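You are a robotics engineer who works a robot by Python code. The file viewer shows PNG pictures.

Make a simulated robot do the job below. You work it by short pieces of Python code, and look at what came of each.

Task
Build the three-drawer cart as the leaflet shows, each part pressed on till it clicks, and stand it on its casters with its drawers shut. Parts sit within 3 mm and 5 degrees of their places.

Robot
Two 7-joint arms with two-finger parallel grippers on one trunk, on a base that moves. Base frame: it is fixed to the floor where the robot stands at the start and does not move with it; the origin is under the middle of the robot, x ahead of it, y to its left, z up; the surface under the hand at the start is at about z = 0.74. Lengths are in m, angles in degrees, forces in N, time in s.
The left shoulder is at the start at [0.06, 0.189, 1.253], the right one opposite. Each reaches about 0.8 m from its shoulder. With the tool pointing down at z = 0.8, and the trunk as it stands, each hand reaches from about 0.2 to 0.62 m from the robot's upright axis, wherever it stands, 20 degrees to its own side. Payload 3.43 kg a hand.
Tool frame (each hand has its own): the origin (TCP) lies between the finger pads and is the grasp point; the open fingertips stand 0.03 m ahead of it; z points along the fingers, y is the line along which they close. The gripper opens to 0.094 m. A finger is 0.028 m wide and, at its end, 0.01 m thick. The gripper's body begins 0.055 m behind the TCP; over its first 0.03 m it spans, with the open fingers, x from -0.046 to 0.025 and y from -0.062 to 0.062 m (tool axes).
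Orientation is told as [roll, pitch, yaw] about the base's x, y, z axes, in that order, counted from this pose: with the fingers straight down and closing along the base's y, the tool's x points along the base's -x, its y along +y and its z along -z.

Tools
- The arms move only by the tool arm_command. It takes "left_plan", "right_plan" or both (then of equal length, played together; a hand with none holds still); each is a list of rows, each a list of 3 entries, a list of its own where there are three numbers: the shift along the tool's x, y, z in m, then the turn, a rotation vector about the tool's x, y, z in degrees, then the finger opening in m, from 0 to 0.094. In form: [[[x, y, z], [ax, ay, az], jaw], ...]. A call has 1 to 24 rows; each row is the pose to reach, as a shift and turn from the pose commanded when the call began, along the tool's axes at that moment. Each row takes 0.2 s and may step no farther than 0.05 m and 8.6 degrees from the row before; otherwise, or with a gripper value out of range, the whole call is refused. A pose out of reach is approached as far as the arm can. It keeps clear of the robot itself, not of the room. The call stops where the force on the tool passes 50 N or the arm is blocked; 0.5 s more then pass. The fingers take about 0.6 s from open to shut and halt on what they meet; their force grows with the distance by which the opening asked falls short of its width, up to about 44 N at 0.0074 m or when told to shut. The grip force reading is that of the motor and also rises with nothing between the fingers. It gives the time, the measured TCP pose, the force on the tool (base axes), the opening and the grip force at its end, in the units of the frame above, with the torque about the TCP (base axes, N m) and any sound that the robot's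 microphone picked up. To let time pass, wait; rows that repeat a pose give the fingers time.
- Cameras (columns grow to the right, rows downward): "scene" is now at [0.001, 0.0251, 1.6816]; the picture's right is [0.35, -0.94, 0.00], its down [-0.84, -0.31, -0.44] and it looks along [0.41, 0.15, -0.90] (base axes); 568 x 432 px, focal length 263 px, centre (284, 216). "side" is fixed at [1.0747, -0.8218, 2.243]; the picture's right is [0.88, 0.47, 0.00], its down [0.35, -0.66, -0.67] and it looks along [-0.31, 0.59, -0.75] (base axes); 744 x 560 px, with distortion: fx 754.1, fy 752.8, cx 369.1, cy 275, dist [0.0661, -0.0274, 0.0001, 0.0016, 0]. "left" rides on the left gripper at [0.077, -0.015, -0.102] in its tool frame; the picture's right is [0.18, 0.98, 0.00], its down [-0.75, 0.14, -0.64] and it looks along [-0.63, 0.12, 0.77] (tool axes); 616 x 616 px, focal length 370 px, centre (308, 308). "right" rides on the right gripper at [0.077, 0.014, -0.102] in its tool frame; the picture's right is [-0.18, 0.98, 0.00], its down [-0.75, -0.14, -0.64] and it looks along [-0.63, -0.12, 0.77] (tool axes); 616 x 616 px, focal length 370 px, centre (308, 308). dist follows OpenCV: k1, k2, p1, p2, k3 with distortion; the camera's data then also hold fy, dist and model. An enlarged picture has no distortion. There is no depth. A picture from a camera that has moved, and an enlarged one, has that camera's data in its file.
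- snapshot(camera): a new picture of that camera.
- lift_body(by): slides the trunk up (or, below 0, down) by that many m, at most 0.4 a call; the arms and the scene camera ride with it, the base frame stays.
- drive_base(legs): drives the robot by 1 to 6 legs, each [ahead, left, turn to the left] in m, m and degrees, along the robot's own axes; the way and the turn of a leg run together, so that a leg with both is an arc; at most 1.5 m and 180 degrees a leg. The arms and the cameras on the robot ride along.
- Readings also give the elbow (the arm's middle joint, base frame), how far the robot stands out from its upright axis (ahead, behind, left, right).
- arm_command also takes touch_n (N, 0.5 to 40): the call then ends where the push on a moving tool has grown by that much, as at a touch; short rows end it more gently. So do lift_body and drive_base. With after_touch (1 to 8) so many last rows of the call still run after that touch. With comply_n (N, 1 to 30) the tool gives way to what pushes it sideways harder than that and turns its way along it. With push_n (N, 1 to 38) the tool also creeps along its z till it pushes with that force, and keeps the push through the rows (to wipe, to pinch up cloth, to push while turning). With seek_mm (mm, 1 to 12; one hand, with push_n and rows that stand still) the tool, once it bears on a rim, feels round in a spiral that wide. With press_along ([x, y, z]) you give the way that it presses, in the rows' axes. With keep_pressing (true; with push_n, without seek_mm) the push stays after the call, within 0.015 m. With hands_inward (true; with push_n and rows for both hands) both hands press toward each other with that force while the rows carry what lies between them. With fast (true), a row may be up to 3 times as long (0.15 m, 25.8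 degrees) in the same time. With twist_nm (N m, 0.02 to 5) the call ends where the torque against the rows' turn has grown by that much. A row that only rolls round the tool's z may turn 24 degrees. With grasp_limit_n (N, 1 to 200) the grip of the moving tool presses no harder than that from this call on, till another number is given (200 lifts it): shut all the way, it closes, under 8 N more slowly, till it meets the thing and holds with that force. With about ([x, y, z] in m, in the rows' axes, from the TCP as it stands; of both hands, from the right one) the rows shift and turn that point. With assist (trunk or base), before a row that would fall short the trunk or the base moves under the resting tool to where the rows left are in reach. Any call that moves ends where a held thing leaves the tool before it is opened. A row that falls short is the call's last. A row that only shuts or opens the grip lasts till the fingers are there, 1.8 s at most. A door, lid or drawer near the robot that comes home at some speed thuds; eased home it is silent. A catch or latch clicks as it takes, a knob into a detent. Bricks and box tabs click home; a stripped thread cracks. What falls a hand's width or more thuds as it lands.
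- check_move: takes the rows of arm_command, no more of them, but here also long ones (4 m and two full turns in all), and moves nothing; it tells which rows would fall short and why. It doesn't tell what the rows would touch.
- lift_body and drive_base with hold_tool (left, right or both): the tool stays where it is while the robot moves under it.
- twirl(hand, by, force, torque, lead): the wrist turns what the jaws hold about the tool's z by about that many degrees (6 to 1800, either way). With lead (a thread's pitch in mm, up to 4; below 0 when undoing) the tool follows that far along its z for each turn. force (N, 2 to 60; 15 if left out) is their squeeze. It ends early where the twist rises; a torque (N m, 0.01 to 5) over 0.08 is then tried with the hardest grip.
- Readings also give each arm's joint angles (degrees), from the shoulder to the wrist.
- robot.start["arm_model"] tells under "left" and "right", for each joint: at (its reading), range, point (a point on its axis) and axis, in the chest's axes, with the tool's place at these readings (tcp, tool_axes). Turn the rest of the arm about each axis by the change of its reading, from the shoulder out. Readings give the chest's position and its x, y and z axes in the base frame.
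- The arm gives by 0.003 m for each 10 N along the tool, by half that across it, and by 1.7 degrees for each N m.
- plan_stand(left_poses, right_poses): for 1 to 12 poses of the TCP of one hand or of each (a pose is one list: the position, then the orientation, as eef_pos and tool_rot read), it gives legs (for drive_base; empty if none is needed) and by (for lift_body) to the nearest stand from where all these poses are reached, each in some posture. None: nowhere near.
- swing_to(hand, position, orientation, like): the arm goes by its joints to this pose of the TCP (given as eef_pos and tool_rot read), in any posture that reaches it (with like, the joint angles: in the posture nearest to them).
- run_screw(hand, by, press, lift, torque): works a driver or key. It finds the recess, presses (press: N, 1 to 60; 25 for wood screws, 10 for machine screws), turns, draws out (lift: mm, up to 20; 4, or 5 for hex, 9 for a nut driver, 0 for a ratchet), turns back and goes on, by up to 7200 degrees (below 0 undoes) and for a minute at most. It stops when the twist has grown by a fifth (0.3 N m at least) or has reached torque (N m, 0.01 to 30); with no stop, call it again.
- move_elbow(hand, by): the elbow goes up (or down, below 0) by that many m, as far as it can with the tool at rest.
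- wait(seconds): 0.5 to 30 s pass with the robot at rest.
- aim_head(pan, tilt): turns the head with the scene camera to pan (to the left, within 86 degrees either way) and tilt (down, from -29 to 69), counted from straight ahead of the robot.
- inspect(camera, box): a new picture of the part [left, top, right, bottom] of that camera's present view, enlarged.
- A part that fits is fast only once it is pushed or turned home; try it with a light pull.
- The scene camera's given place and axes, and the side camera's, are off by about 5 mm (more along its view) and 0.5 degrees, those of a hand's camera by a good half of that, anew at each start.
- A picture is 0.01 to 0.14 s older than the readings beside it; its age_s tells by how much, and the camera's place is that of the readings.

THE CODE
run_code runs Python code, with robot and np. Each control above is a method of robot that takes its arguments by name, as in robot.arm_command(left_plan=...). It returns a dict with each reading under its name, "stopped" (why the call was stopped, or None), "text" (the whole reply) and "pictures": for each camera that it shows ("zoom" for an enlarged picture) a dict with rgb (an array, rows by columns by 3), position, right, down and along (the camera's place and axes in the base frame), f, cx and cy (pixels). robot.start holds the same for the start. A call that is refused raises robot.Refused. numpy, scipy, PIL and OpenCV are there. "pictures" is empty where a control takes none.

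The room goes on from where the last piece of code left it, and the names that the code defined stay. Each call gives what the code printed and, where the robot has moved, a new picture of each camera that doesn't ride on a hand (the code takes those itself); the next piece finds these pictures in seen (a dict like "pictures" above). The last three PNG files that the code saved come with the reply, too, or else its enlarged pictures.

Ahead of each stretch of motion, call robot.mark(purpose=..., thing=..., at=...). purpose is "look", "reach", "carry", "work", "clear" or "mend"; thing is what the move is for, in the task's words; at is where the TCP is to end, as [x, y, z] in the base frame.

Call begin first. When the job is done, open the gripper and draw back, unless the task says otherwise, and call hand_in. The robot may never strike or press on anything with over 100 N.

Request:
begin()

```text
The code runs in /workdir/runs/start0.
clock: 0.0
left_eef_pos: [0.1749, 0.5281, 1.0814]
left_tool_rot: [-0.1, 0.0, 0.1]
left_force: [-0.2, 0.1, 1.0]
left_ft_torque: [-0.04, 0.01, 0.0]
left_width: 0.0938
left_grasp_force: 0.0
left_joint angles: [71.2, 18.8, 23.1, 105.9, 0.0, 32.2, -71.1]
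left_elbow: [0.1213, 0.3606, 1.4995]
right_eef_pos: [0.3484, 0.0293, 1.0413]
right_tool_rot: [-0.1, 0.0, 0.0]
right_force: [-0.4, 0.5, -0.4]
right_ft_torque: [-0.02, -0.02, 0.03]
right_width: 0.094
right_grasp_force: 0.1
right_joint angles: [-37.0, 25.8, 22.7, 105.6, 0.1, 25.9, 36.9]
right_elbow: [0.2268, -0.064, 1.4746]
trunk travel left (down, up): [-0.825, 0.165]
robot x, y, heading: [0.0003, -0.0015, -0.1]
stands out: [0.403, 0.23, 0.59, 0.279]
chest position: [0.0014, 0.0011, 1.2522]
chest axes: [[1.0, 0.0, -0.0007], [0.0, 1.0, -0.0017], [0.0007, 0.0017, 1.0]]
head pan, tilt: [20.4, 63.8]
at 0 s; pictures: scene, side
```

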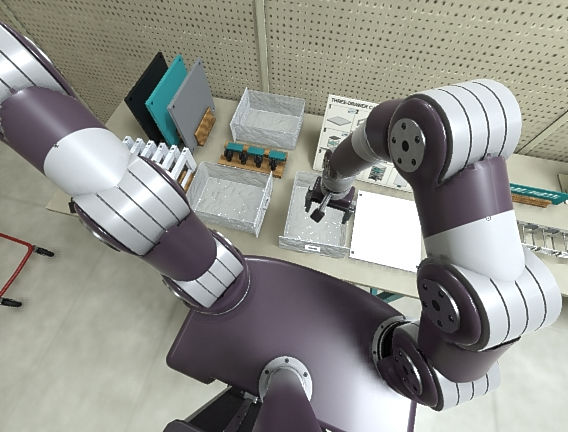

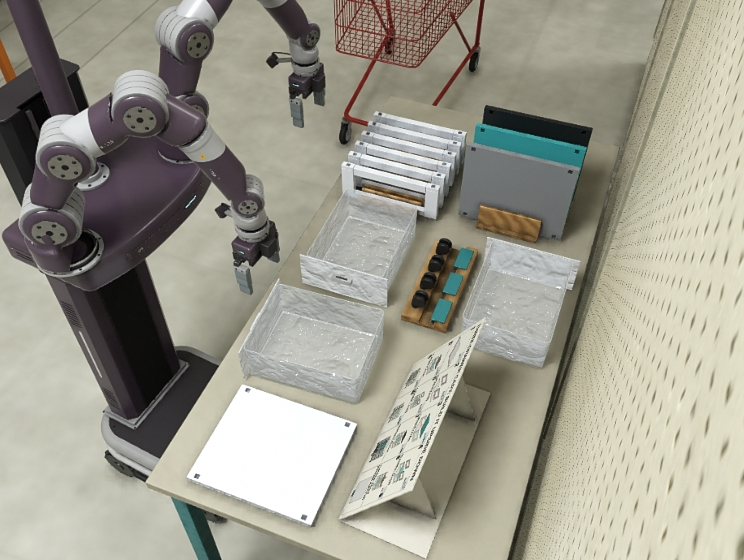

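```python
print(robot.start.keys())
from PIL import Image
def sv(p,name):
    Image.fromarray(p['rgb']).save(name)
r=robot.inspect(camera='scene',box=[300,80,420,200]); sv(r['pictures']['zoom'],'a.png')
print(r['text'])
r=robot.inspect(camera='side',box=[330,80,610,290]); sv(r['pictures']['zoom'],'b.png')
r=robot.snapshot(camera='right'); sv(r['pictures']['right'],'c.png')
print(robot.start['arm_model'])
```

```text
dict_keys(['stopped', 'text', 'clock', 'left_eef_pos', 'left_tool_rot', 'left_force', 'left_ft_torque', 'left_width', 'left_grasp_force', 'left_joint angles', 'left_elbow', 'right_eef_pos', 'right_tool_rot', 'right_force', 'right_ft_torque', 'right_width', 'right_grasp_force', 'right_joint angles', 'right_elbow', 'trunk travel left (down, up)', 'robot x, y, heading', 'stands out', 'chest position', 'chest axes', 'head pan, tilt', 'pictures', 'arm_model'])
3.60 times; it has an f, cx and cy of its own
{'left': {'at': [71.17, 18.8, 23.13, 105.87, -0.03, 32.16, -71.15], 'range': [[-129.0, 129.0], [-18.0, 155.0], [-26.0, 95.0], [2.0, 147.0], [-164.0, 164.0], [-115.0, 55.0], [-172.0, 172.0]], 'point': [[0.0591, 0.1869, -0.0992], [0.0591, 0.1868, 0.0008], [0.0755, 0.2349, 0.1511], [0.118, 0.3596, 0.2463], [0.1424, 0.4311, 0.1917], [0.1741, 0.5241, 0.0362], [0.1742, 0.5243, -0.0338]], 'axis': [[-0.0007, -0.0017, 1.0], [-0.9465, 0.3228, -0.0002], [-0.9465, 0.3228, -0.0002], [-0.9465, 0.3228, -0.0002], [-0.1726, -0.5057, 0.8453], [-0.9464, 0.3231, 0.0001], [-0.0007, -0.0023, 1.0]], 'slides': [False, False, False, False, False, False, False], 'tcp': [0.1743, 0.5246, -0.1688], 'tool_axes': [[-1.0, 0.0, -0.0007], [0.0, 1.0, 0.0023], [0.0007, 0.0023, -1.0]]}, 'right': {'at': [-36.98, 25.79, 22.7, 105.56, 0.06, 25.94, 36.92], 'range': [[-129.0, 129.0], [-18.0, 155.0], [-26.0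, 95.0], [2.0, 147.0], [-164.0, 164.0], [-115.0, 55.0], [-172.0, 172.0]], 'point': [[0.0591, -0.1907, -0.0999], [0.0591, -0.1909, 0.0001], [0.1141, -0.1496, 0.1432], [0.2274, -0.0644, 0.2227], [0.2826, -0.0227, 0.1601], [0.347, 0.026, -0.0051], [0.3471, 0.0261, -0.0751]], 'axis': [[0.0007, 0.0017, -1.0], [-0.6016, 0.7988, 0.0009], [-0.6016, 0.7988, 0.0009], [-0.6016, 0.7988, 0.0009], [0.3503, 0.2648, -0.8984], [-0.6008, 0.7994, 0.0014], [0.0007, 0.0022, -1.0]], 'slides': [False, False, False, False, False, False, False], 'tcp': [0.3472, 0.0264, -0.2101], 'tool_axes': [[-1.0, -0.0001, -0.0007], [-0.0001, 1.0, 0.0022], [0.0007, 0.0022, -1.0]]}}
at 0 s; pictures: a.png, b.png, c.png
```

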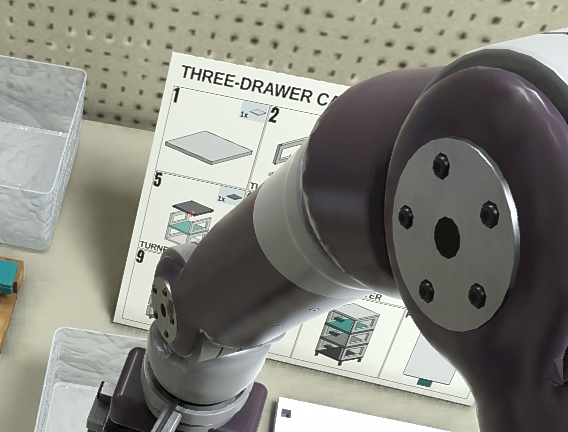

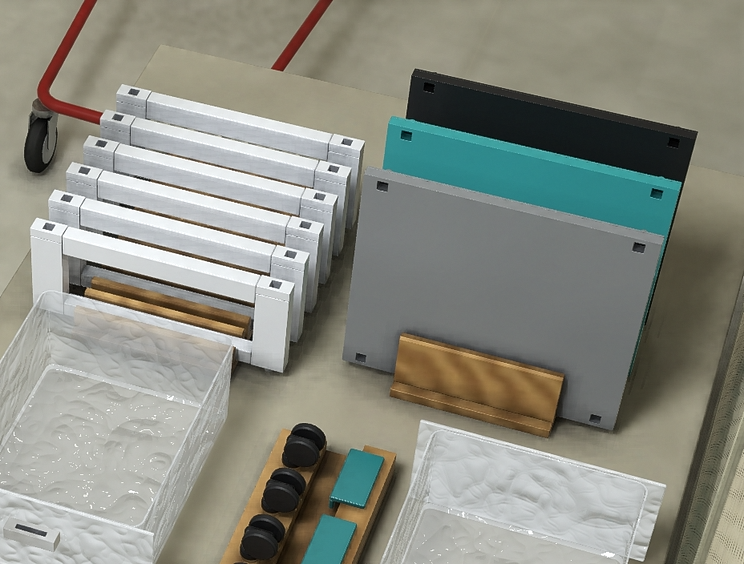

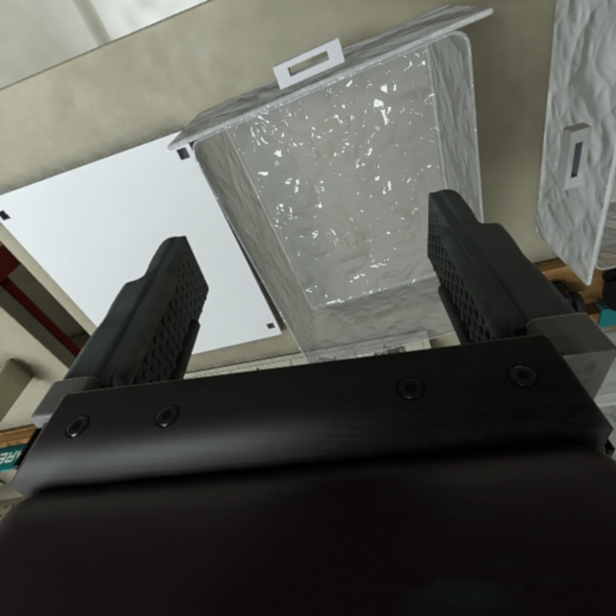

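```python
import cv2
r=robot.inspect(camera='side',box=[330,310,500,530]); Z=r['pictures']['zoom']; sv(Z,'a.png')
print(r['text'], Z['rgb'].shape, {k:v for k,v in Z.items() if k!='rgb'})
r=robot.inspect(camera='side',box=[390,225,520,345]); sv(r['pictures']['zoom'],'b.png')
r=robot.snapshot(camera='left'); sv(r['pictures']['left'],'c.png')
```

```text
2.58 times; it has an f, cx and cy of its own (564, 744, 3) {'position': array([ 1.0747, -0.8218,  2.243 ]), 'right': array([0.8809, 0.4733, 0.    ]), 'down': array([ 0.3534, -0.6578, -0.6652]), 'along': array([-0.3148,  0.586 , -0.7467]), 'f': 1946.8, 'cx': 254.0, 'cy': -90.3, 'age_s': 0.078}
at 0 s; pictures: a.png, b.png, c.png
```

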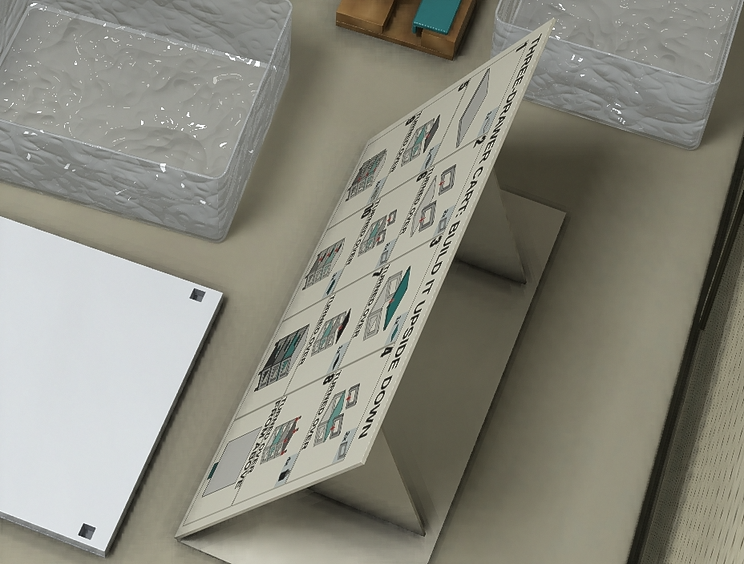

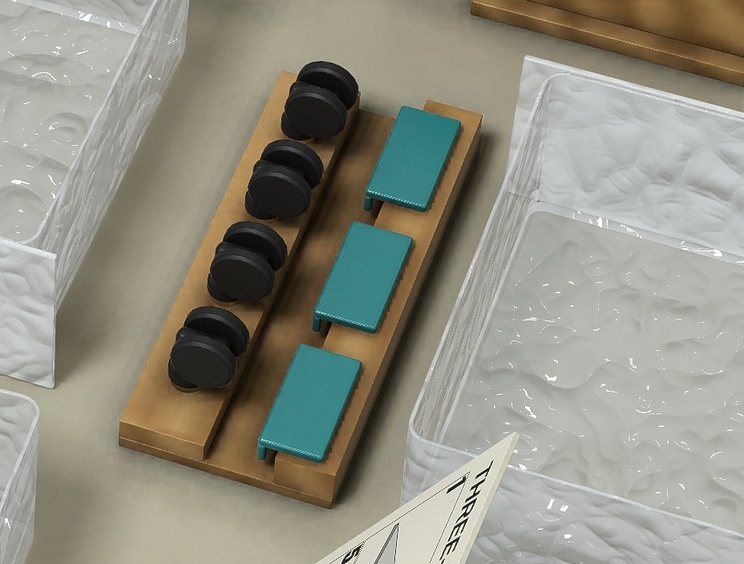

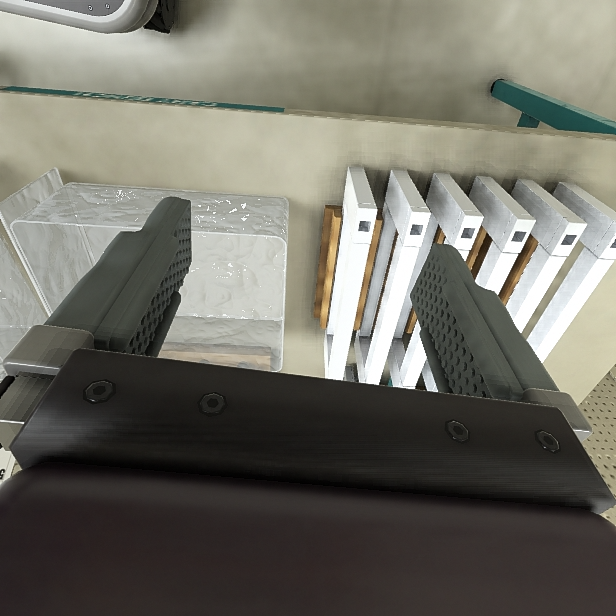

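```python
from scipy.spatial.transform import Rotation as Rot
def proj(p,X):
    X=np.atleast_2d(np.array(X,float))-np.array(p['position'])
    z=X@np.array(p['along']); x=X@np.array(p['right'])/z; y=X@np.array(p['down'])/z
    if 'dist' in p and p['dist'] is not None:
        k1,k2,p1,p2,k3=p['dist']; r2=x*x+y*y; d=1+k1*r2+k2*r2*r2+k3*r2**3
        x,y=x*d+2*p1*x*y+p2*(r2+2*x*x), y*d+p1*(r2+2*y*y)+2*p2*x*y
    return np.stack([p['cx']+p['f']*x,p['cy']+p.get('fy',p['f'])*y],1)
def ray(p,u,v):
    x=(u-p['cx'])/p['f']; y=(v-p['cy'])/p.get('fy',p['f'])
    if 'dist' in p and p['dist'] is not None:
        x,y=cv2.undistortPoints(np.array([[[x,y]]],float),np.eye(3),np.array(p['dist'],float))[0,0]
    d=np.array(p['along'])+x*np.array(p['right'])+y*np.array(p['down'])
    return np.array(p['position'],float),d/np.linalg.norm(d)
def onz(p,u,v,z):
    o,d=ray(p,u,v); return o+d*(z-o[2])/d[2]
def onplane(p,u,v,p0,n):
    o,d=ray(p,u,v); n=np.array(n,float); return o+d*((np.array(p0)-o)@n)/(d@n)
def tri(*rs):
    A=np.zeros((3,3));b=np.zeros(3)
    for o,d in rs:
        M=np.eye(3)-np.outer(d,d);A+=M;b+=M@o
    X=np.linalg.solve(A,b)
    return X,[float(np.linalg.norm(np.cross(X-o,d))) for o,d in rs]
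np.set_printoptions(precision=4,suppress=True,linewidth=160)
# leaflet corners in Z
c={'TL':(553,19),'TR':(364,461),'BR':(178,537),'BL':(367,142)}
BR=onz(Z,178,537,0.742);BL=onz(Z,367,142,0.742);print(BR,BL)
tiles=[]
for box in ([335,440,430,535],[370,400,465,495],[390,350,485,445],[405,310,500,405],[350,390,445,485],[380,330,475,425]):
    tiles.append(robot.inspect(camera='side',box=box)['pictures']['zoom'])
W,H=1600,1130
Hm=cv2.getPerspectiveTransform(np.float32([[0,0],[W,0],[W,H],[0,H]]),np.float32([c['TL'],c['TR'],c['BR'],c['BL']]))
out=np.zeros((H,W,3),np.uint8)
for t in tiles:
    s=t['f']/Z['f']
    A=np.array([[s,0,t['cx']-s*Z['cx']],[0,s,t['cy']-s*Z['cy']],[0,0,1]])
    w=cv2.warpPerspective(t['rgb'],A@Hm,(W,H),flags=cv2.WARP_INVERSE_MAP|cv2.INTER_CUBIC)
    m=cv2.warpPerspective(np.ones(t['rgb'].shape[:2],np.uint8),A@Hm,(W,H),flags=cv2.WARP_INVERSE_MAP|cv2.INTER_NEAREST)
    m=cv2.erode(m,np.ones((15,15),np.uint8))
    out[m>0]=w[m>0]
Image.fromarray(out).save('a.png')
```

```text
[ 0.7072 -0.2665  0.742 ] [0.6722 0.1503 0.742 ]
at 0 s; pictures: a.png
```

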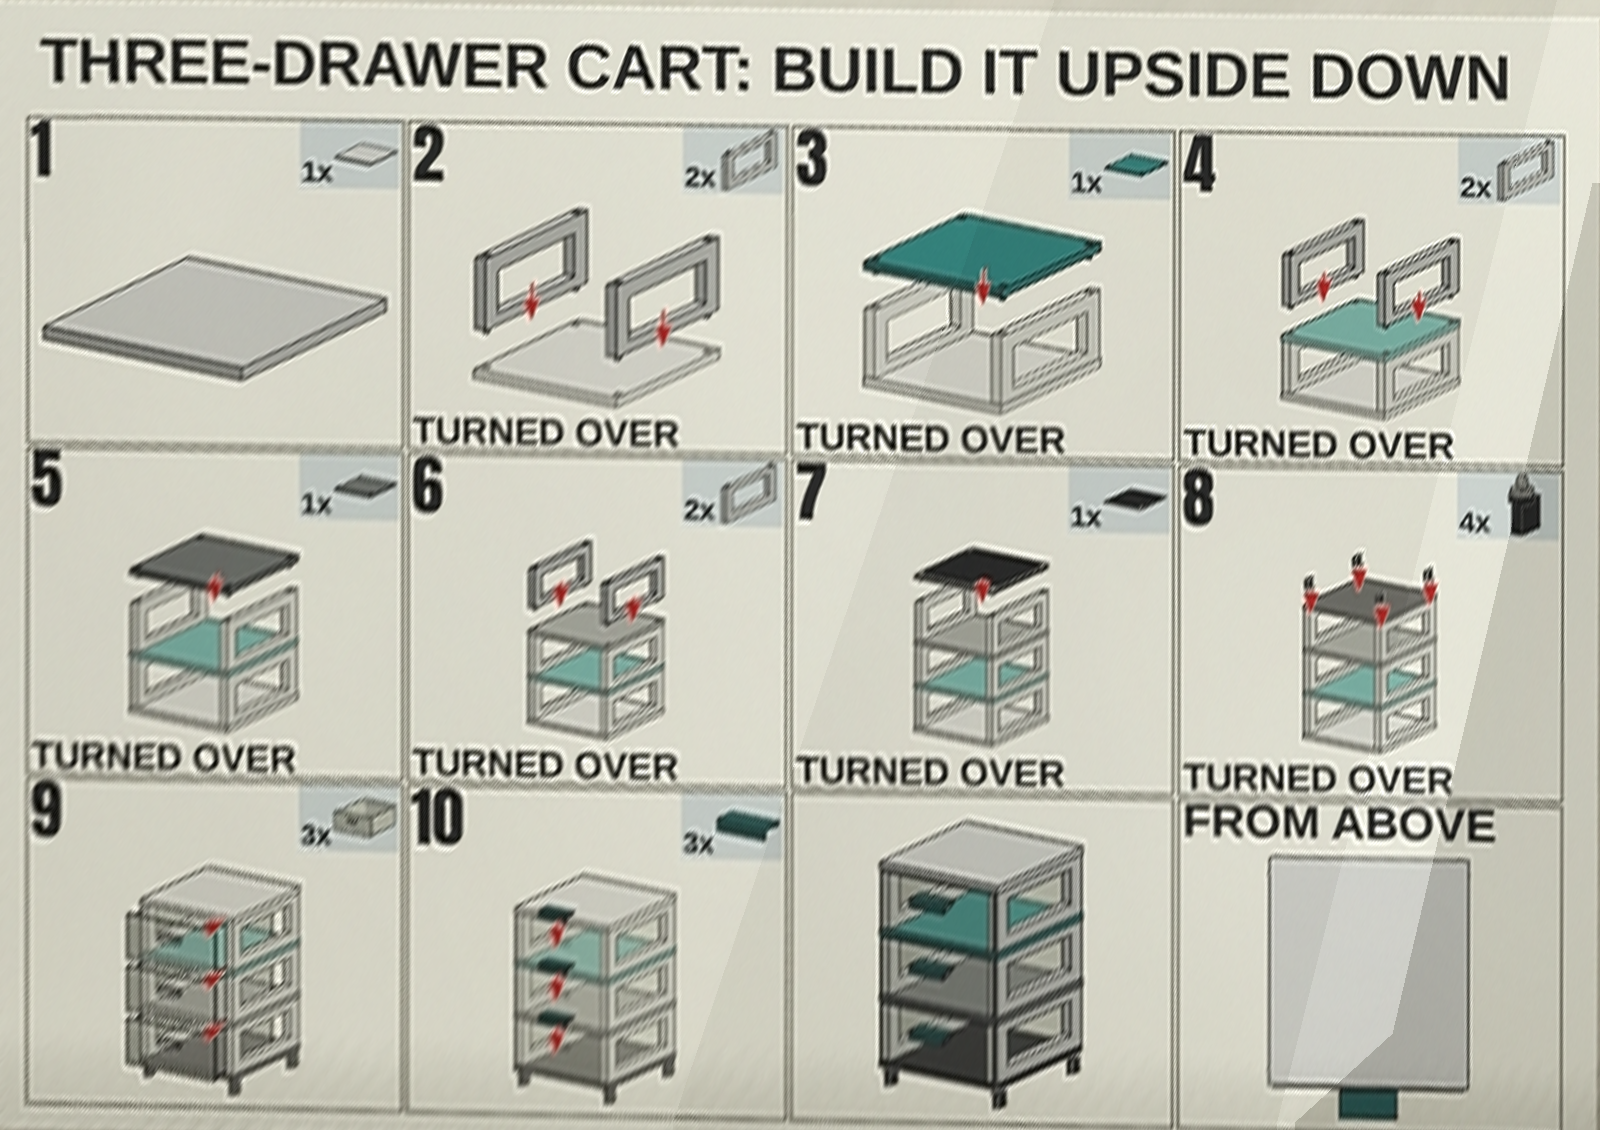

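```python
def zoom(cam,box,name=None):
    p=robot.inspect(camera=cam,box=list(map(int,box)))['pictures']['zoom']
    if name: sv(p,name)
    return p
S1=zoom('side',[175,375,375,530],'a.png')
S2=zoom('side',[335,105,475,225],'b.png')
S3=zoom('side',[450,95,605,250],'c.png')
```

```text
at 0 s; pictures: a.png, b.png, c.png
```

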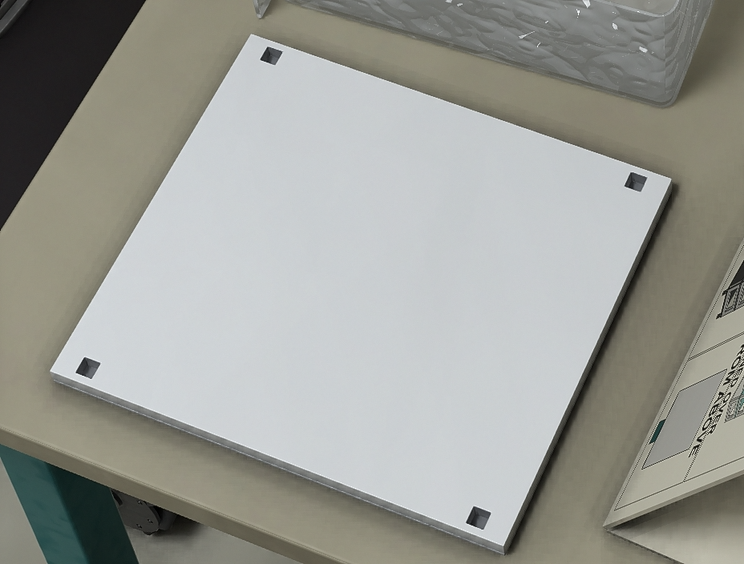

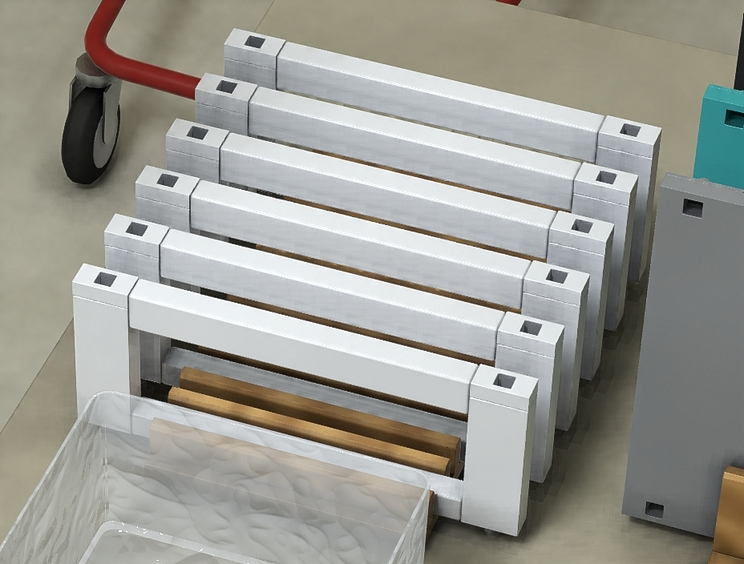

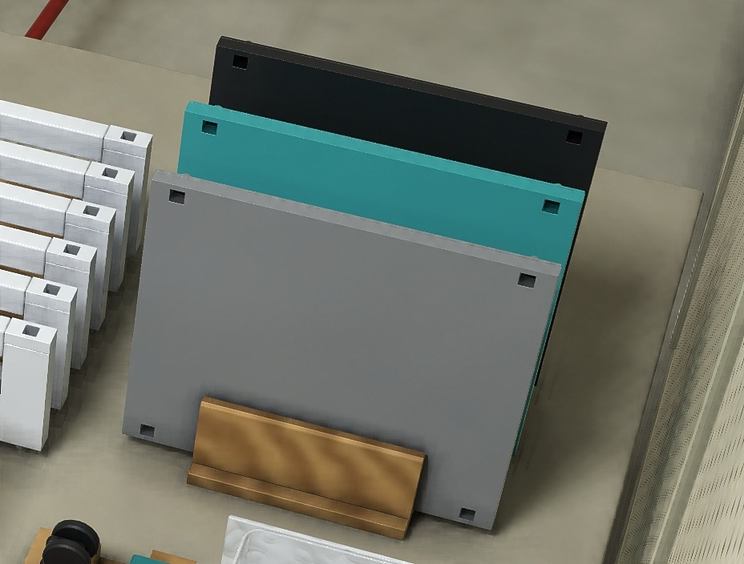

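```python
H1=zoom('scene',[110,40,230,160],'a.png')
H2=zoom('scene',[190,120,310,245],'b.png')
H3=zoom('scene',[330,180,440,280],'c.png')
```

```text
at 0 s; pictures: a.png, b.png, c.png
```

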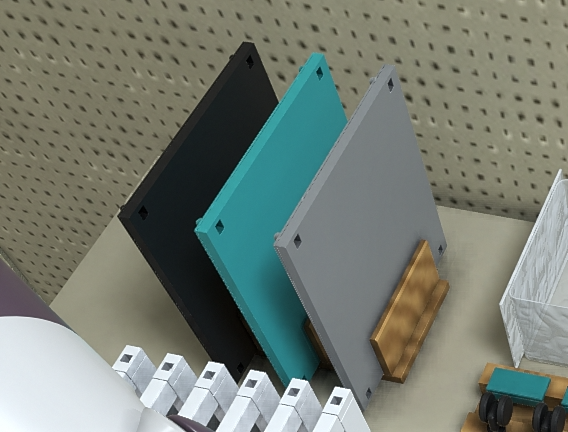

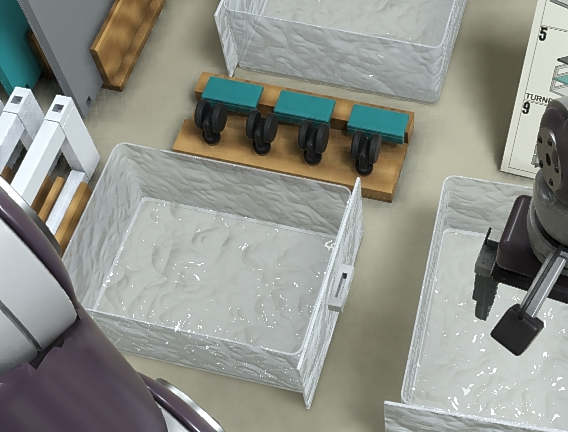

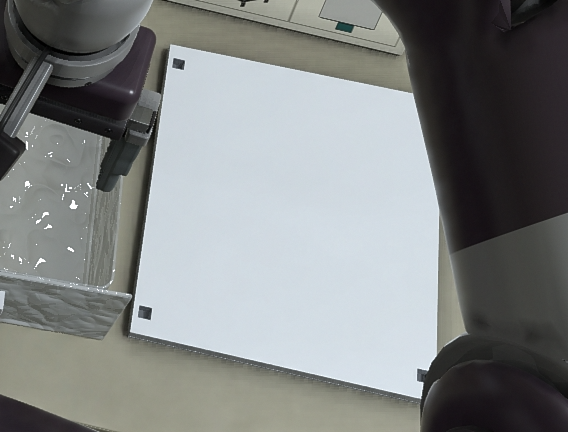

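```python
def T(n,*a):
    rs=[ray(a[i],*a[i+1]) for i in range(0,len(a),2)]
    X,e=tri(*rs); print(n,X,np.round(np.array(e)*1000,1)); return X
T('white hole near+y',S1,(271,56),H3,(145,313))
T('white hole far+y',S1,(636,182),H3,(178,64))
T('white hole near-y',S1,(88,368),H3,(423,375))
T('white corner far+y',S1,(672,177),H3,(170,44))
T('white corner near+y',S1,(251,34),H3,(129,334))
T('grey hole top near',S3,(177,196),H1,(297,241))
T('grey hole top far',S3,(527,280),H1,(390,85))
T('grey hole bot near',S3,(147,430),H1,(368,393))
T('grey hole bot far',S3,(467,514),H1,(441,249))
T('teal hole top near',S3,(209,128),H1,(219,227))
T('teal hole top far',S3,(551,207),H1,(319,73))
T('blk hole top near',S3,(240,62),H1,(143,213))
T('blk hole top far',S3,(574,137),H1,(249,62))
for i,(a,b) in enumerate(zip([(504,381),(531,328),(557,276),(582,226),(606,178),(630,131)],[(336,401),(294,392),(252,383),(210,373),(168,366),(127,357)])):
    T('frame far hole %d'%i,S2,a,H1,b)
```

```text
white hole near+y [ 0.3729 -0.1061  0.7628] [1.2 1.2]
white hole far+y [ 0.6206 -0.0764  0.7646] [1.6 1.6]
white hole near-y [ 0.4008 -0.3334  0.7632] [1.2 1.2]
white corner far+y [ 0.6386 -0.064   0.7661] [1.3 1.3]
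white corner near+y [ 0.3513 -0.0978  0.761 ] [0.8 0.8]
grey hole top near [0.5828 0.6634 1.0045] [1.9 1.9]
grey hole top far [0.8301 0.6929 1.0049] [2. 2.]
grey hole bot near [0.5836 0.663  0.7769] [1.9 1.9]
grey hole bot far [0.8309 0.6904 0.7791] [1.9 1.9]
teal hole top near [0.5726 0.7471 1.0042] [2.2 2.2]
teal hole top far [0.82   0.7766 1.0053] [2.3 2.3]
blk hole top near [0.5625 0.8305 1.0048] [1.8 1.8]
blk hole top far [0.8098 0.861  1.0052] [2. 2.]
frame far hole 0 [0.498  0.6199 0.8759] [1.8 1.8]
frame far hole 1 [0.4926 0.6683 0.8768] [1.6 1.6]
frame far hole 2 [0.4869 0.7168 0.8778] [1.4 1.4]
frame far hole 3 [0.4816 0.765  0.8796] [2. 2.]
frame far hole 4 [0.475  0.8153 0.8781] [1.8 1.8]
frame far hole 5 [0.4696 0.8639 0.8788] [1.9 1.9]
at 0 s; pictures: none, as the robot has not moved
```

```python
SS=robot.snapshot(camera='side')['pictures']['side']
print({k:v for k,v in SS.items() if k!='rgb'})
th=np.radians(6.7); U=np.array([np.cos(th),np.sin(th),0]); V=np.array([-np.sin(th),np.cos(th),0]); EZ=np.array([0,0,1.])
def uv(X): X=np.array(X); return np.array([X@U,X@V,X[2]])
def xy(u,v,z=0): return u*U+v*V+z*EZ
zt=0.877
for n,px in dict(h_near=(104,279),h_far=(504,381),c1=(84,263),c2=(72,285),c3=(128,295),c4=(138,277),c5=(479,364),c6=(472,385),c7=(530,399),c8=(538,378)).items():
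    print(n,uv(onz(S2,*px,zt)))
f0=onz(S2,530,399,zt)
for n,px in dict(topR=(530,399),line=(528,411),botR=(517,535),botL=(461,521),bar_bot=(468,415),bar_top=(470,388),lowbar_top=(463,497),lowbar_bot=(461,521)).items():
    print(n,uv(onplane(S2,*px,f0,V)))
print('white')
for px in [(251,34),(672,177),(503,545),(50,372),(271,56),(636,182),(478,517),(88,368)]: print(uv(onz(S1,*px,0.763)))
w=onz(S1,503,545,0.763); print(uv(onplane(S1,503,554,w,V)))
print('table')
for px in [(147,483),(390,96),(617,146),(440,559)]: print(uv(onz(SS,*px,0.748)))
print('shelf'); g0=np.array([0.5828,0.6634,1.0045])
for px in [(153,181),(559,276),(493,530),(122,433),(203,403),(424,458),(187,484)]: print(uv(onplane(S3,*px,g0,V)))
zoom('side',[0,100,300,520],'a.png');zoom('side',[230,180,430,410],'b.png');zoom('side',[450,225,600,375],'c.png')
```

```text
{'position': array([ 1.0747, -0.8218,  2.243 ]), 'right': array([0.8809, 0.4733, 0.    ]), 'down': array([ 0.3534, -0.6578, -0.6652]), 'along': array([-0.3148,  0.586 , -0.7467]), 'f': 754.1, 'cx': 369.1, 'cy': 275.0, 'fy': 752.8, 'dist': array([ 0.0661, -0.0274,  0.0001,  0.0016,  0.    ]), 'model': 'radial', 'age_s': 0.078}
h_near [0.3183 0.5528 0.877 ]
h_far [0.5671 0.5539 0.877 ]
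c1 [0.3016 0.562  0.877 ]
c2 [0.3028 0.5408 0.877 ]
c3 [0.3371 0.5446 0.877 ]
c4 [0.3364 0.5619 0.877 ]
c5 [0.549  0.5625 0.877 ]
c6 [0.551  0.5438 0.877 ]
c7 [0.5858 0.5447 0.877 ]
c8 [0.5845 0.5635 0.877 ]
topR [0.5858 0.5447 0.877 ]
line [0.5852 0.5447 0.8676]
botR [0.5854 0.5447 0.7689]
botL [0.5503 0.5447 0.768 ]
bar_bot [0.5498 0.5447 0.8528]
bar_top [0.5498 0.5447 0.8736]
lowbar_top [0.5505 0.5447 0.7878]
lowbar_bot [0.5503 0.5447 0.768 ]
white
[ 0.3378 -0.1399  0.763 ]
[ 0.6253 -0.1376  0.763 ]
[ 0.6259 -0.3872  0.763 ]
[ 0.339 -0.389  0.763]
[ 0.3573 -0.1499  0.763 ]
[ 0.6063 -0.1488  0.763 ]
[ 0.6062 -0.3776  0.763 ]
[ 0.3582 -0.3787  0.763 ]
[ 0.6251 -0.3872  0.7504]
table
[ 0.2618 -0.4245  0.748 ]
[0.2517 1.0718 0.748 ]
[0.9995 1.0781 0.748 ]
[ 0.8883 -0.3508  0.748 ]
shelf
[0.6371 0.5909 1.0101]
[0.9248 0.5909 1.0126]
[0.9265 0.5909 0.7654]
[0.6368 0.5909 0.764 ]
[0.6959 0.5909 0.8159]
[0.8649 0.5909 0.8185]
[0.6929 0.5909 0.7288]
at 0 s; pictures: a.png, b.png, c.png
```

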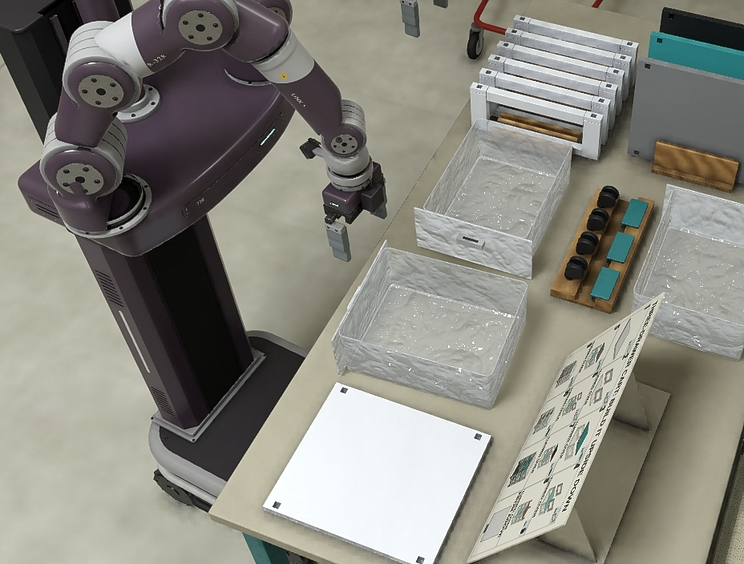

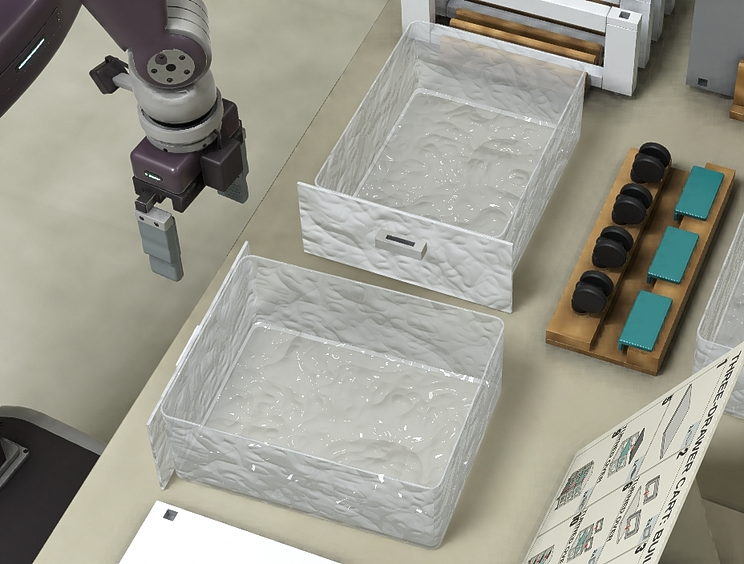

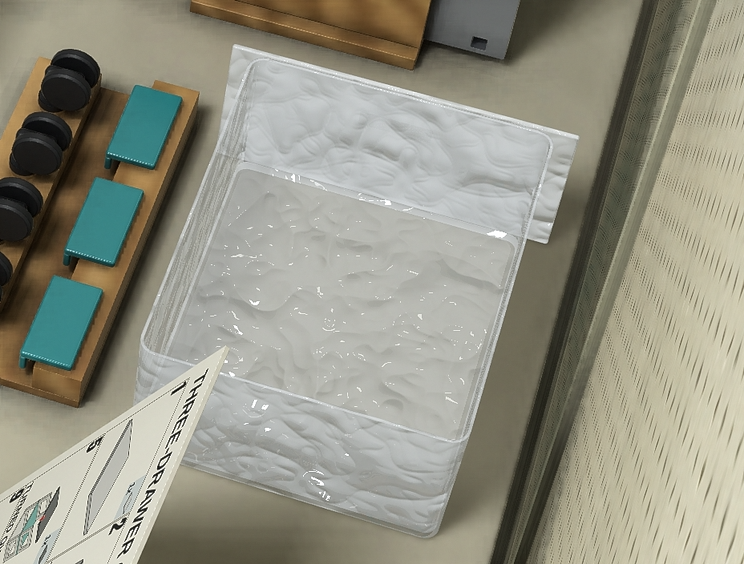

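```python
from scipy import ndimage as ndi
from scipy.optimize import least_squares, minimize
from PIL import ImageDraw
th=np.radians(6.9); U=np.array([np.cos(th),np.sin(th),0]); V=np.array([-np.sin(th),np.cos(th),0])
SIZE={'scene':(568,432),'side':(744,560),'left':(616,616),'right':(616,616)}
def snap(cam):
    r=robot.snapshot(camera=cam); p=r['pictures'][cam]; p['cam']=cam; return p
def zoom_at(p,X,mag=6):
    cam=p['cam']; W,H=SIZE[cam]; c=proj(p,X)[0]; w,h=W/mag,H/mag
    l=int(np.clip(c[0]-w/2,0,W-w)); t=int(np.clip(c[1]-h/2,0,H-h))
    z=zoom(cam,[l,t,l+int(w),t+int(h)]); z['cam']=cam; return z
def sq(c,a,b,s=0.0105,s2=None):
    s2=s2 or s; c=np.array(c)
    P=[c+a*s/2+b*s2/2,c-a*s/2+b*s2/2,c-a*s/2-b*s2/2,c+a*s/2-b*s2/2]
    return [(P[i],P[(i+1)%4]) for i in range(4)]
def fit_edges(z,segs,R=25,sig=1.2,signed=0,cen=None):
    g=z['rgb'].astype(float).mean(2); g=np.log(g+15)
    gx=ndi.gaussian_filter(g,sig,order=(0,1)); gy=ndi.gaussian_filter(g,sig,order=(1,0))
    pts=[];ns=[];ids=[]
    for k,(a,b) in enumerate(segs):
        A,B=proj(z,[a,b]); d=(B-A)/np.linalg.norm(B-A); n=np.array([-d[1],d[0]])
        if cen is not None and n@((A+B)/2-proj(z,cen)[0])<0: n=-n
        for t in np.linspace(.15,.85,8): pts.append(A+t*(B-A)); ns.append(n); ids.append(k)
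    pts=np.array(pts)-0.5;ns=np.array(ns);ids=np.array(ids)
    def sc(D):
        D=np.atleast_2d(D); q=pts[None]+D[:,None]
        v=ndi.map_coordinates(gx,[q[...,1],q[...,0]],order=1)*ns[:,0]+ndi.map_coordinates(gy,[q[...,1],q[...,0]],order=1)*ns[:,1]
        e=np.stack([v[:,ids==k].mean(1) for k in range(len(segs))],1)
        e=np.maximum(e*signed,0) if signed else np.abs(e)
        return np.sqrt(e+1e-4).mean(1)
    G=np.stack(np.meshgrid(np.arange(-R,R+1),np.arange(-R,R+1)),-1).reshape(-1,2).astype(float)
    D=G[np.argmax(sc(G))]
    G=D+np.stack(np.meshgrid(np.arange(-1,1.01,.1),np.arange(-1,1.01,.1)),-1).reshape(-1,2)
    s=sc(G); return G[np.argmax(s)],s.max()
def crop(z,px,segs=(),D=(0,0),r=40,k=2,label=''):
    im=Image.fromarray(z['rgb']).crop((int(px[0])-r,int(px[1])-r,int(px[0])+r,int(px[1])+r)).resize((2*r*k,2*r*k),Image.BICUBIC)
    d=ImageDraw.Draw(im); o=np.array([int(px[0])-r,int(px[1])-r])
    for a,b in segs:
        A,B=(proj(z,[a,b])+D-o)*k
        for t in (0,.33,.67): q=A+t*(B-A); d.ellipse([q[0]-1,q[1]-1,q[0]+1,q[1]+1],fill=(255,0,0))
    d.text((2,2),label,fill=(255,255,0)); return im
def sheet(ims,name,n=7):
    w,h=ims[0].size; S=Image.new('RGB',(w*min(n,len(ims)),h*((len(ims)+n-1)//n)))
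    for i,im in enumerate(ims): S.paste(im,(w*(i%n),h*(i//n)))
    S.save(name)
def find_hole(p,X,a,b,label='',Rm=0.012,s=0.0105,signed=1,mag=None):
    X=np.array(X); dist=np.linalg.norm(X-p['position'])
    if mag is None: mag=6 if p['cam'] in('scene','side') else float(np.clip(dist*3000/370,1.5,6))
    z=zoom_at(p,X,mag); segs=sq(X,a,b,s)
    D,score=fit_edges(z,segs,R=int(Rm*z['f']/dist),signed=signed,cen=X)
    px=proj(z,X)[0]+D
    return dict(cam=p['cam'],pic={k:v for k,v in z.items() if k!='rgb'},px=px,score=score,name=label),crop(z,px,segs,D,label=label+' '+p['cam']+' %.2f'%score)
def visible(p,X,m=8):
    W,H=SIZE[p['cam']]; c=proj(p,X)[0]
    return (np.array(X)-p['position'])@p['along']>0.03 and m<c[0]<W-m and m<c[1]<H-m
F={}
F['W_nl']=np.array([0.3729,-0.1061,0.763]);F['W_fl']=np.array([0.6206,-0.0764,0.763]);F['W_nr']=np.array([0.4008,-0.3334,0.763]);F['W_fr']=F['W_nr']+0.249*U
for i in range(6):
    F['F%df'%i]=np.array([0.498,0.6199,0.877])+V*0.0491*i; F['F%dn'%i]=F['F%df'%i]-0.249*U
for n,X in dict(G_tn=[0.5828,0.6634,1.0045],G_tf=[0.8301,0.6929,1.0049],G_bn=[0.5836,0.663,0.7769],G_bf=[0.8309,0.6904,0.7791],T_tn=[0.5726,0.7471,1.0042],T_tf=[0.82,0.7766,1.0053],K_tn=[0.5625,0.8305,1.0048],K_tf=[0.8098,0.861,1.0052]).items(): F[n]=np.array(X)
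def axes(n): return (U,EZ) if n[0] in 'GTK' else (U,V)
obs0=[];ims=[]
for cam in ['side','scene','left','right']:
    p=snap(cam)
    for n,X in F.items():
        if not visible(p,X): continue
        if cam=='left' and not(n[0]=='F' and n[2]=='n'): continue
        if cam=='right' and n[0]!='W': continue
        if cam=='scene' and (n=='W_fr' or (n[0]=='F' and n[2]=='n')): continue
        o,im=find_hole(p,X,*axes(n),label=n); obs0.append(o); ims.append(im)
sheet(ims,'a.png',9)
```

```text
at 0 s; pictures: a.png
```

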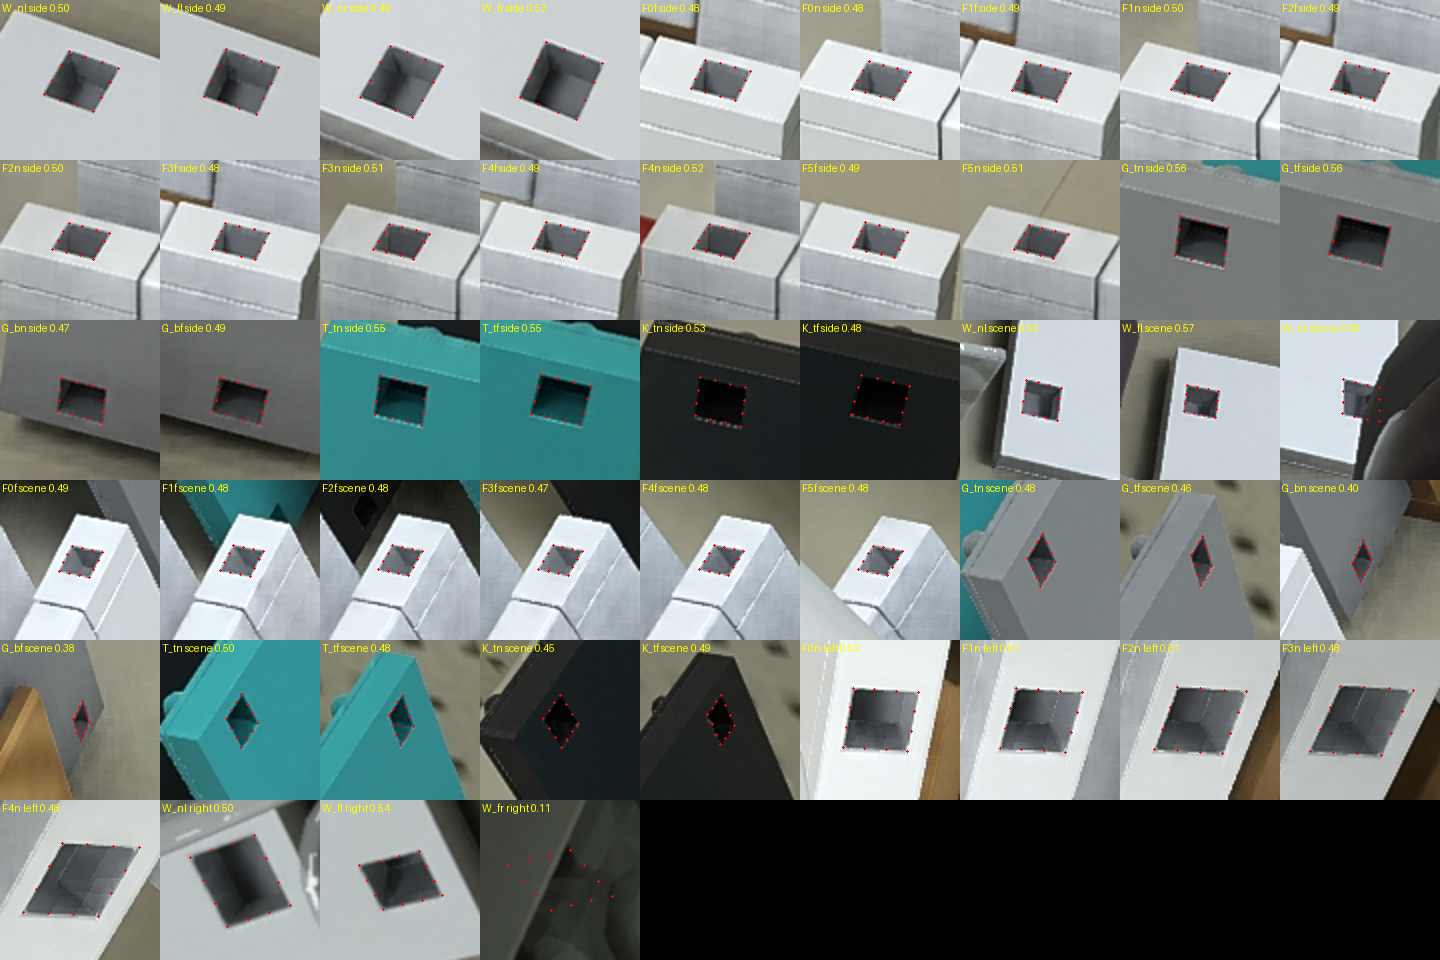

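```python
OBS=[dict(o,stand=0) for o in obs0 if o['score']>0.35]
CAL={c:np.zeros(6) for c in SIZE}   # dt (cam frame, m), drot (cam frame, rad)
STAND={0:np.zeros(3)}
def standT(s,X,inv=False):
    a=s[2]; R=Rot.from_euler('z',a).as_matrix(); c=np.array([0.48,0.2,0])
    return (R@(X-c)+c+np.array([s[0],s[1],0])) if not inv else R.T@(X-c-np.array([s[0],s[1],0]))+c
def corr(p,cal=None,st=None):
    cal=CAL[p['cam']] if cal is None else cal
    M=np.stack([p['right'],p['down'],p['along']],1).astype(float)
    u_,_,vt=np.linalg.svd(M); M=u_@vt
    pos=np.array(p['position'])+M@cal[:3]; M=M@Rot.from_rotvec(cal[3:]).as_matrix()
    if st is not None and p['cam']!='side':
        pos=standT(st,pos); M=Rot.from_euler('z',st[2]).as_matrix()@M
    q=dict(p); q.update(position=pos,right=M[:,0],down=M[:,1],along=M[:,2]); return q
def BA(OBS,cons,stand_sig=(0.003,0.003,0.005),verbose=True):
    names=sorted({o['name'] for o in OBS}); cams=list(SIZE); sts=sorted({o['stand'] for o in OBS}-{0})
    x0=np.concatenate([np.concatenate([CAL[c] for c in cams])]+[STAND.get(s,np.zeros(3)) for s in sts]+[F[n] for n in names])
    def unpack(x):
        C={c:x[6*i:6*i+6] for i,c in enumerate(cams)}; S={s:x[24+3*i:27+3*i] for i,s in enumerate(sts)}; S[0]=np.zeros(3)
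        k=24+3*len(sts); P={n:x[k+3*i:k+3*i+3] for i,n in enumerate(names)}; return C,S,P
    def obsres(C,S,P):
        cache={}; out=[]
        for o in OBS:
            q=corr(o['pic'],C[o['cam']],S[o['stand']]); X=P[o['name']]
            out.append((proj(q,X)[0]-o['px'])/q['f']*np.linalg.norm(X-q['position']))
        return np.array(out)
    sig=np.array([o.get('sig',0.0003) for o in OBS])[:,None]
    def res(x):
        C,S,P=unpack(x); r=[(obsres(C,S,P)/sig).ravel()]
        for c in cams:
            k=1 if c in('side','scene') else .6
            r.append(C[c]/(k*np.array([.004,.004,.008,.007,.007,.007])))
        for s in sts: r.append(S[s]/np.array(stand_sig))
        r.append(np.array(cons(P),float).ravel())
        r.append(np.concatenate([(P[n]-F[n])/0.1 for n in names]))
        return np.concatenate(r)
    sol=least_squares(res,x0,x_scale=1e-3,loss='soft_l1',f_scale=3)
    C,S,P=unpack(sol.x); CAL.update(C);STAND.update(S);F.update(P)
    e=obsres(C,S,P)*1000
    if verbose:
        for c in cams:
            m=np.array([o['cam']==c for o in OBS]); print(c,C[c][:3]*1000,np.degrees(C[c][3:]),'rms',np.sqrt((e[m]**2).mean()).round(2) if m.any() else None)
        for s in sts: print('stand',s,S[s][:2]*1000,np.degrees(S[s][2]))
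        for o,ee in zip(OBS,e):
            if np.linalg.norm(ee)>0.8: print('  big',o['name'],o['cam'],o['stand'],ee)
    return P
def cons0(P):
    r=[]; s=0.0002
    W=[P['W_'+k] for k in('nl','fl','nr','fr')]
    r+=[(w[2]-W[0][2])/s for w in W[1:]]
    r+=list((W[1]-W[0]-W[3]+W[2])/s); r.append((W[1]-W[0])@(W[0]-W[2])/0.24/s)
    L=np.linalg.norm(W[1]-W[0]); Wd=np.linalg.norm(W[0]-W[2])
    for i in range(6):
        a,b=P['F%df'%i],P['F%dn'%i]
        r+=[(a[2]-P['F0f'][2])/s,(b[2]-P['F0f'][2])/s,(np.linalg.norm(a-b)-L)/s]
    for k in 'GTK':
        a,b=P[k+'_tn'],P[k+'_tf']; r+=[(np.linalg.norm(a-b)-L)/s,(a[2]-b[2])/s]
    r+=[(np.linalg.norm(P['G_tn']-P['G_bn'])-Wd)/s,(np.linalg.norm(P['G_tf']-P['G_bf'])-Wd)/s]
    return r
P=BA(OBS,cons0)
for n in P: print(n,uv(P[n]))
print('shop cart wheels',uv(onz(SS,345,140,0.0)),uv(onz(SS,473,68,0.0)),'basket',uv(onz(SS,337,50,0.55)))
```

```text
scene [-1.5481  1.3826  5.0578] [-0.284  -0.0444  0.1685] rms 0.05
side [ 0.2835 -0.4442 -0.657 ] [-0.1101  0.0553  0.2826] rms 0.04
left [-0.1508 -0.8163 -1.7025] [ 0.0555  0.0159 -0.0288] rms 0.01
right [-0.0968  1.522   0.6645] [-0.1302 -0.0009 -0.0262] rms 0.01
F0f [0.5709 0.5607 0.8644]
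F0n [0.3206 0.5621 0.8644]
F1f [0.5712 0.6109 0.8644]
F1n [0.3209 0.6122 0.8644]
F2f [0.5715 0.661  0.8644]
F2n [0.3212 0.6623 0.8644]
F3f [0.5717 0.711  0.8644]
F3n [0.3215 0.7124 0.8644]
F4f [0.572  0.7612 0.8644]
F4n [0.3218 0.7625 0.8644]
F5f [0.5723 0.8113 0.8644]
F5n [0.322  0.8126 0.8644]
G_bf [0.9115 0.5922 0.7629]
G_bn [0.6612 0.5936 0.763 ]
G_tf [0.9114 0.5921 0.993 ]
G_tn [0.6611 0.5935 0.9931]
K_tf [0.9123 0.7621 0.9934]
K_tn [0.662  0.7636 0.9934]
T_tf [0.9118 0.6772 0.993 ]
T_tn [0.6615 0.6787 0.993 ]
W_fl [ 0.6049 -0.1492  0.7542]
W_fr [ 0.6035 -0.3793  0.7542]
W_nl [ 0.3546 -0.1477  0.7542]
W_nr [ 0.3533 -0.3779  0.7541]
shop cart wheels [-0.1773  1.6725  0.    ] [0.2177 2.4673 0.    ] basket [-0.1497  1.5556  0.55  ]
at 0 s; pictures: none, as the robot has not moved
```

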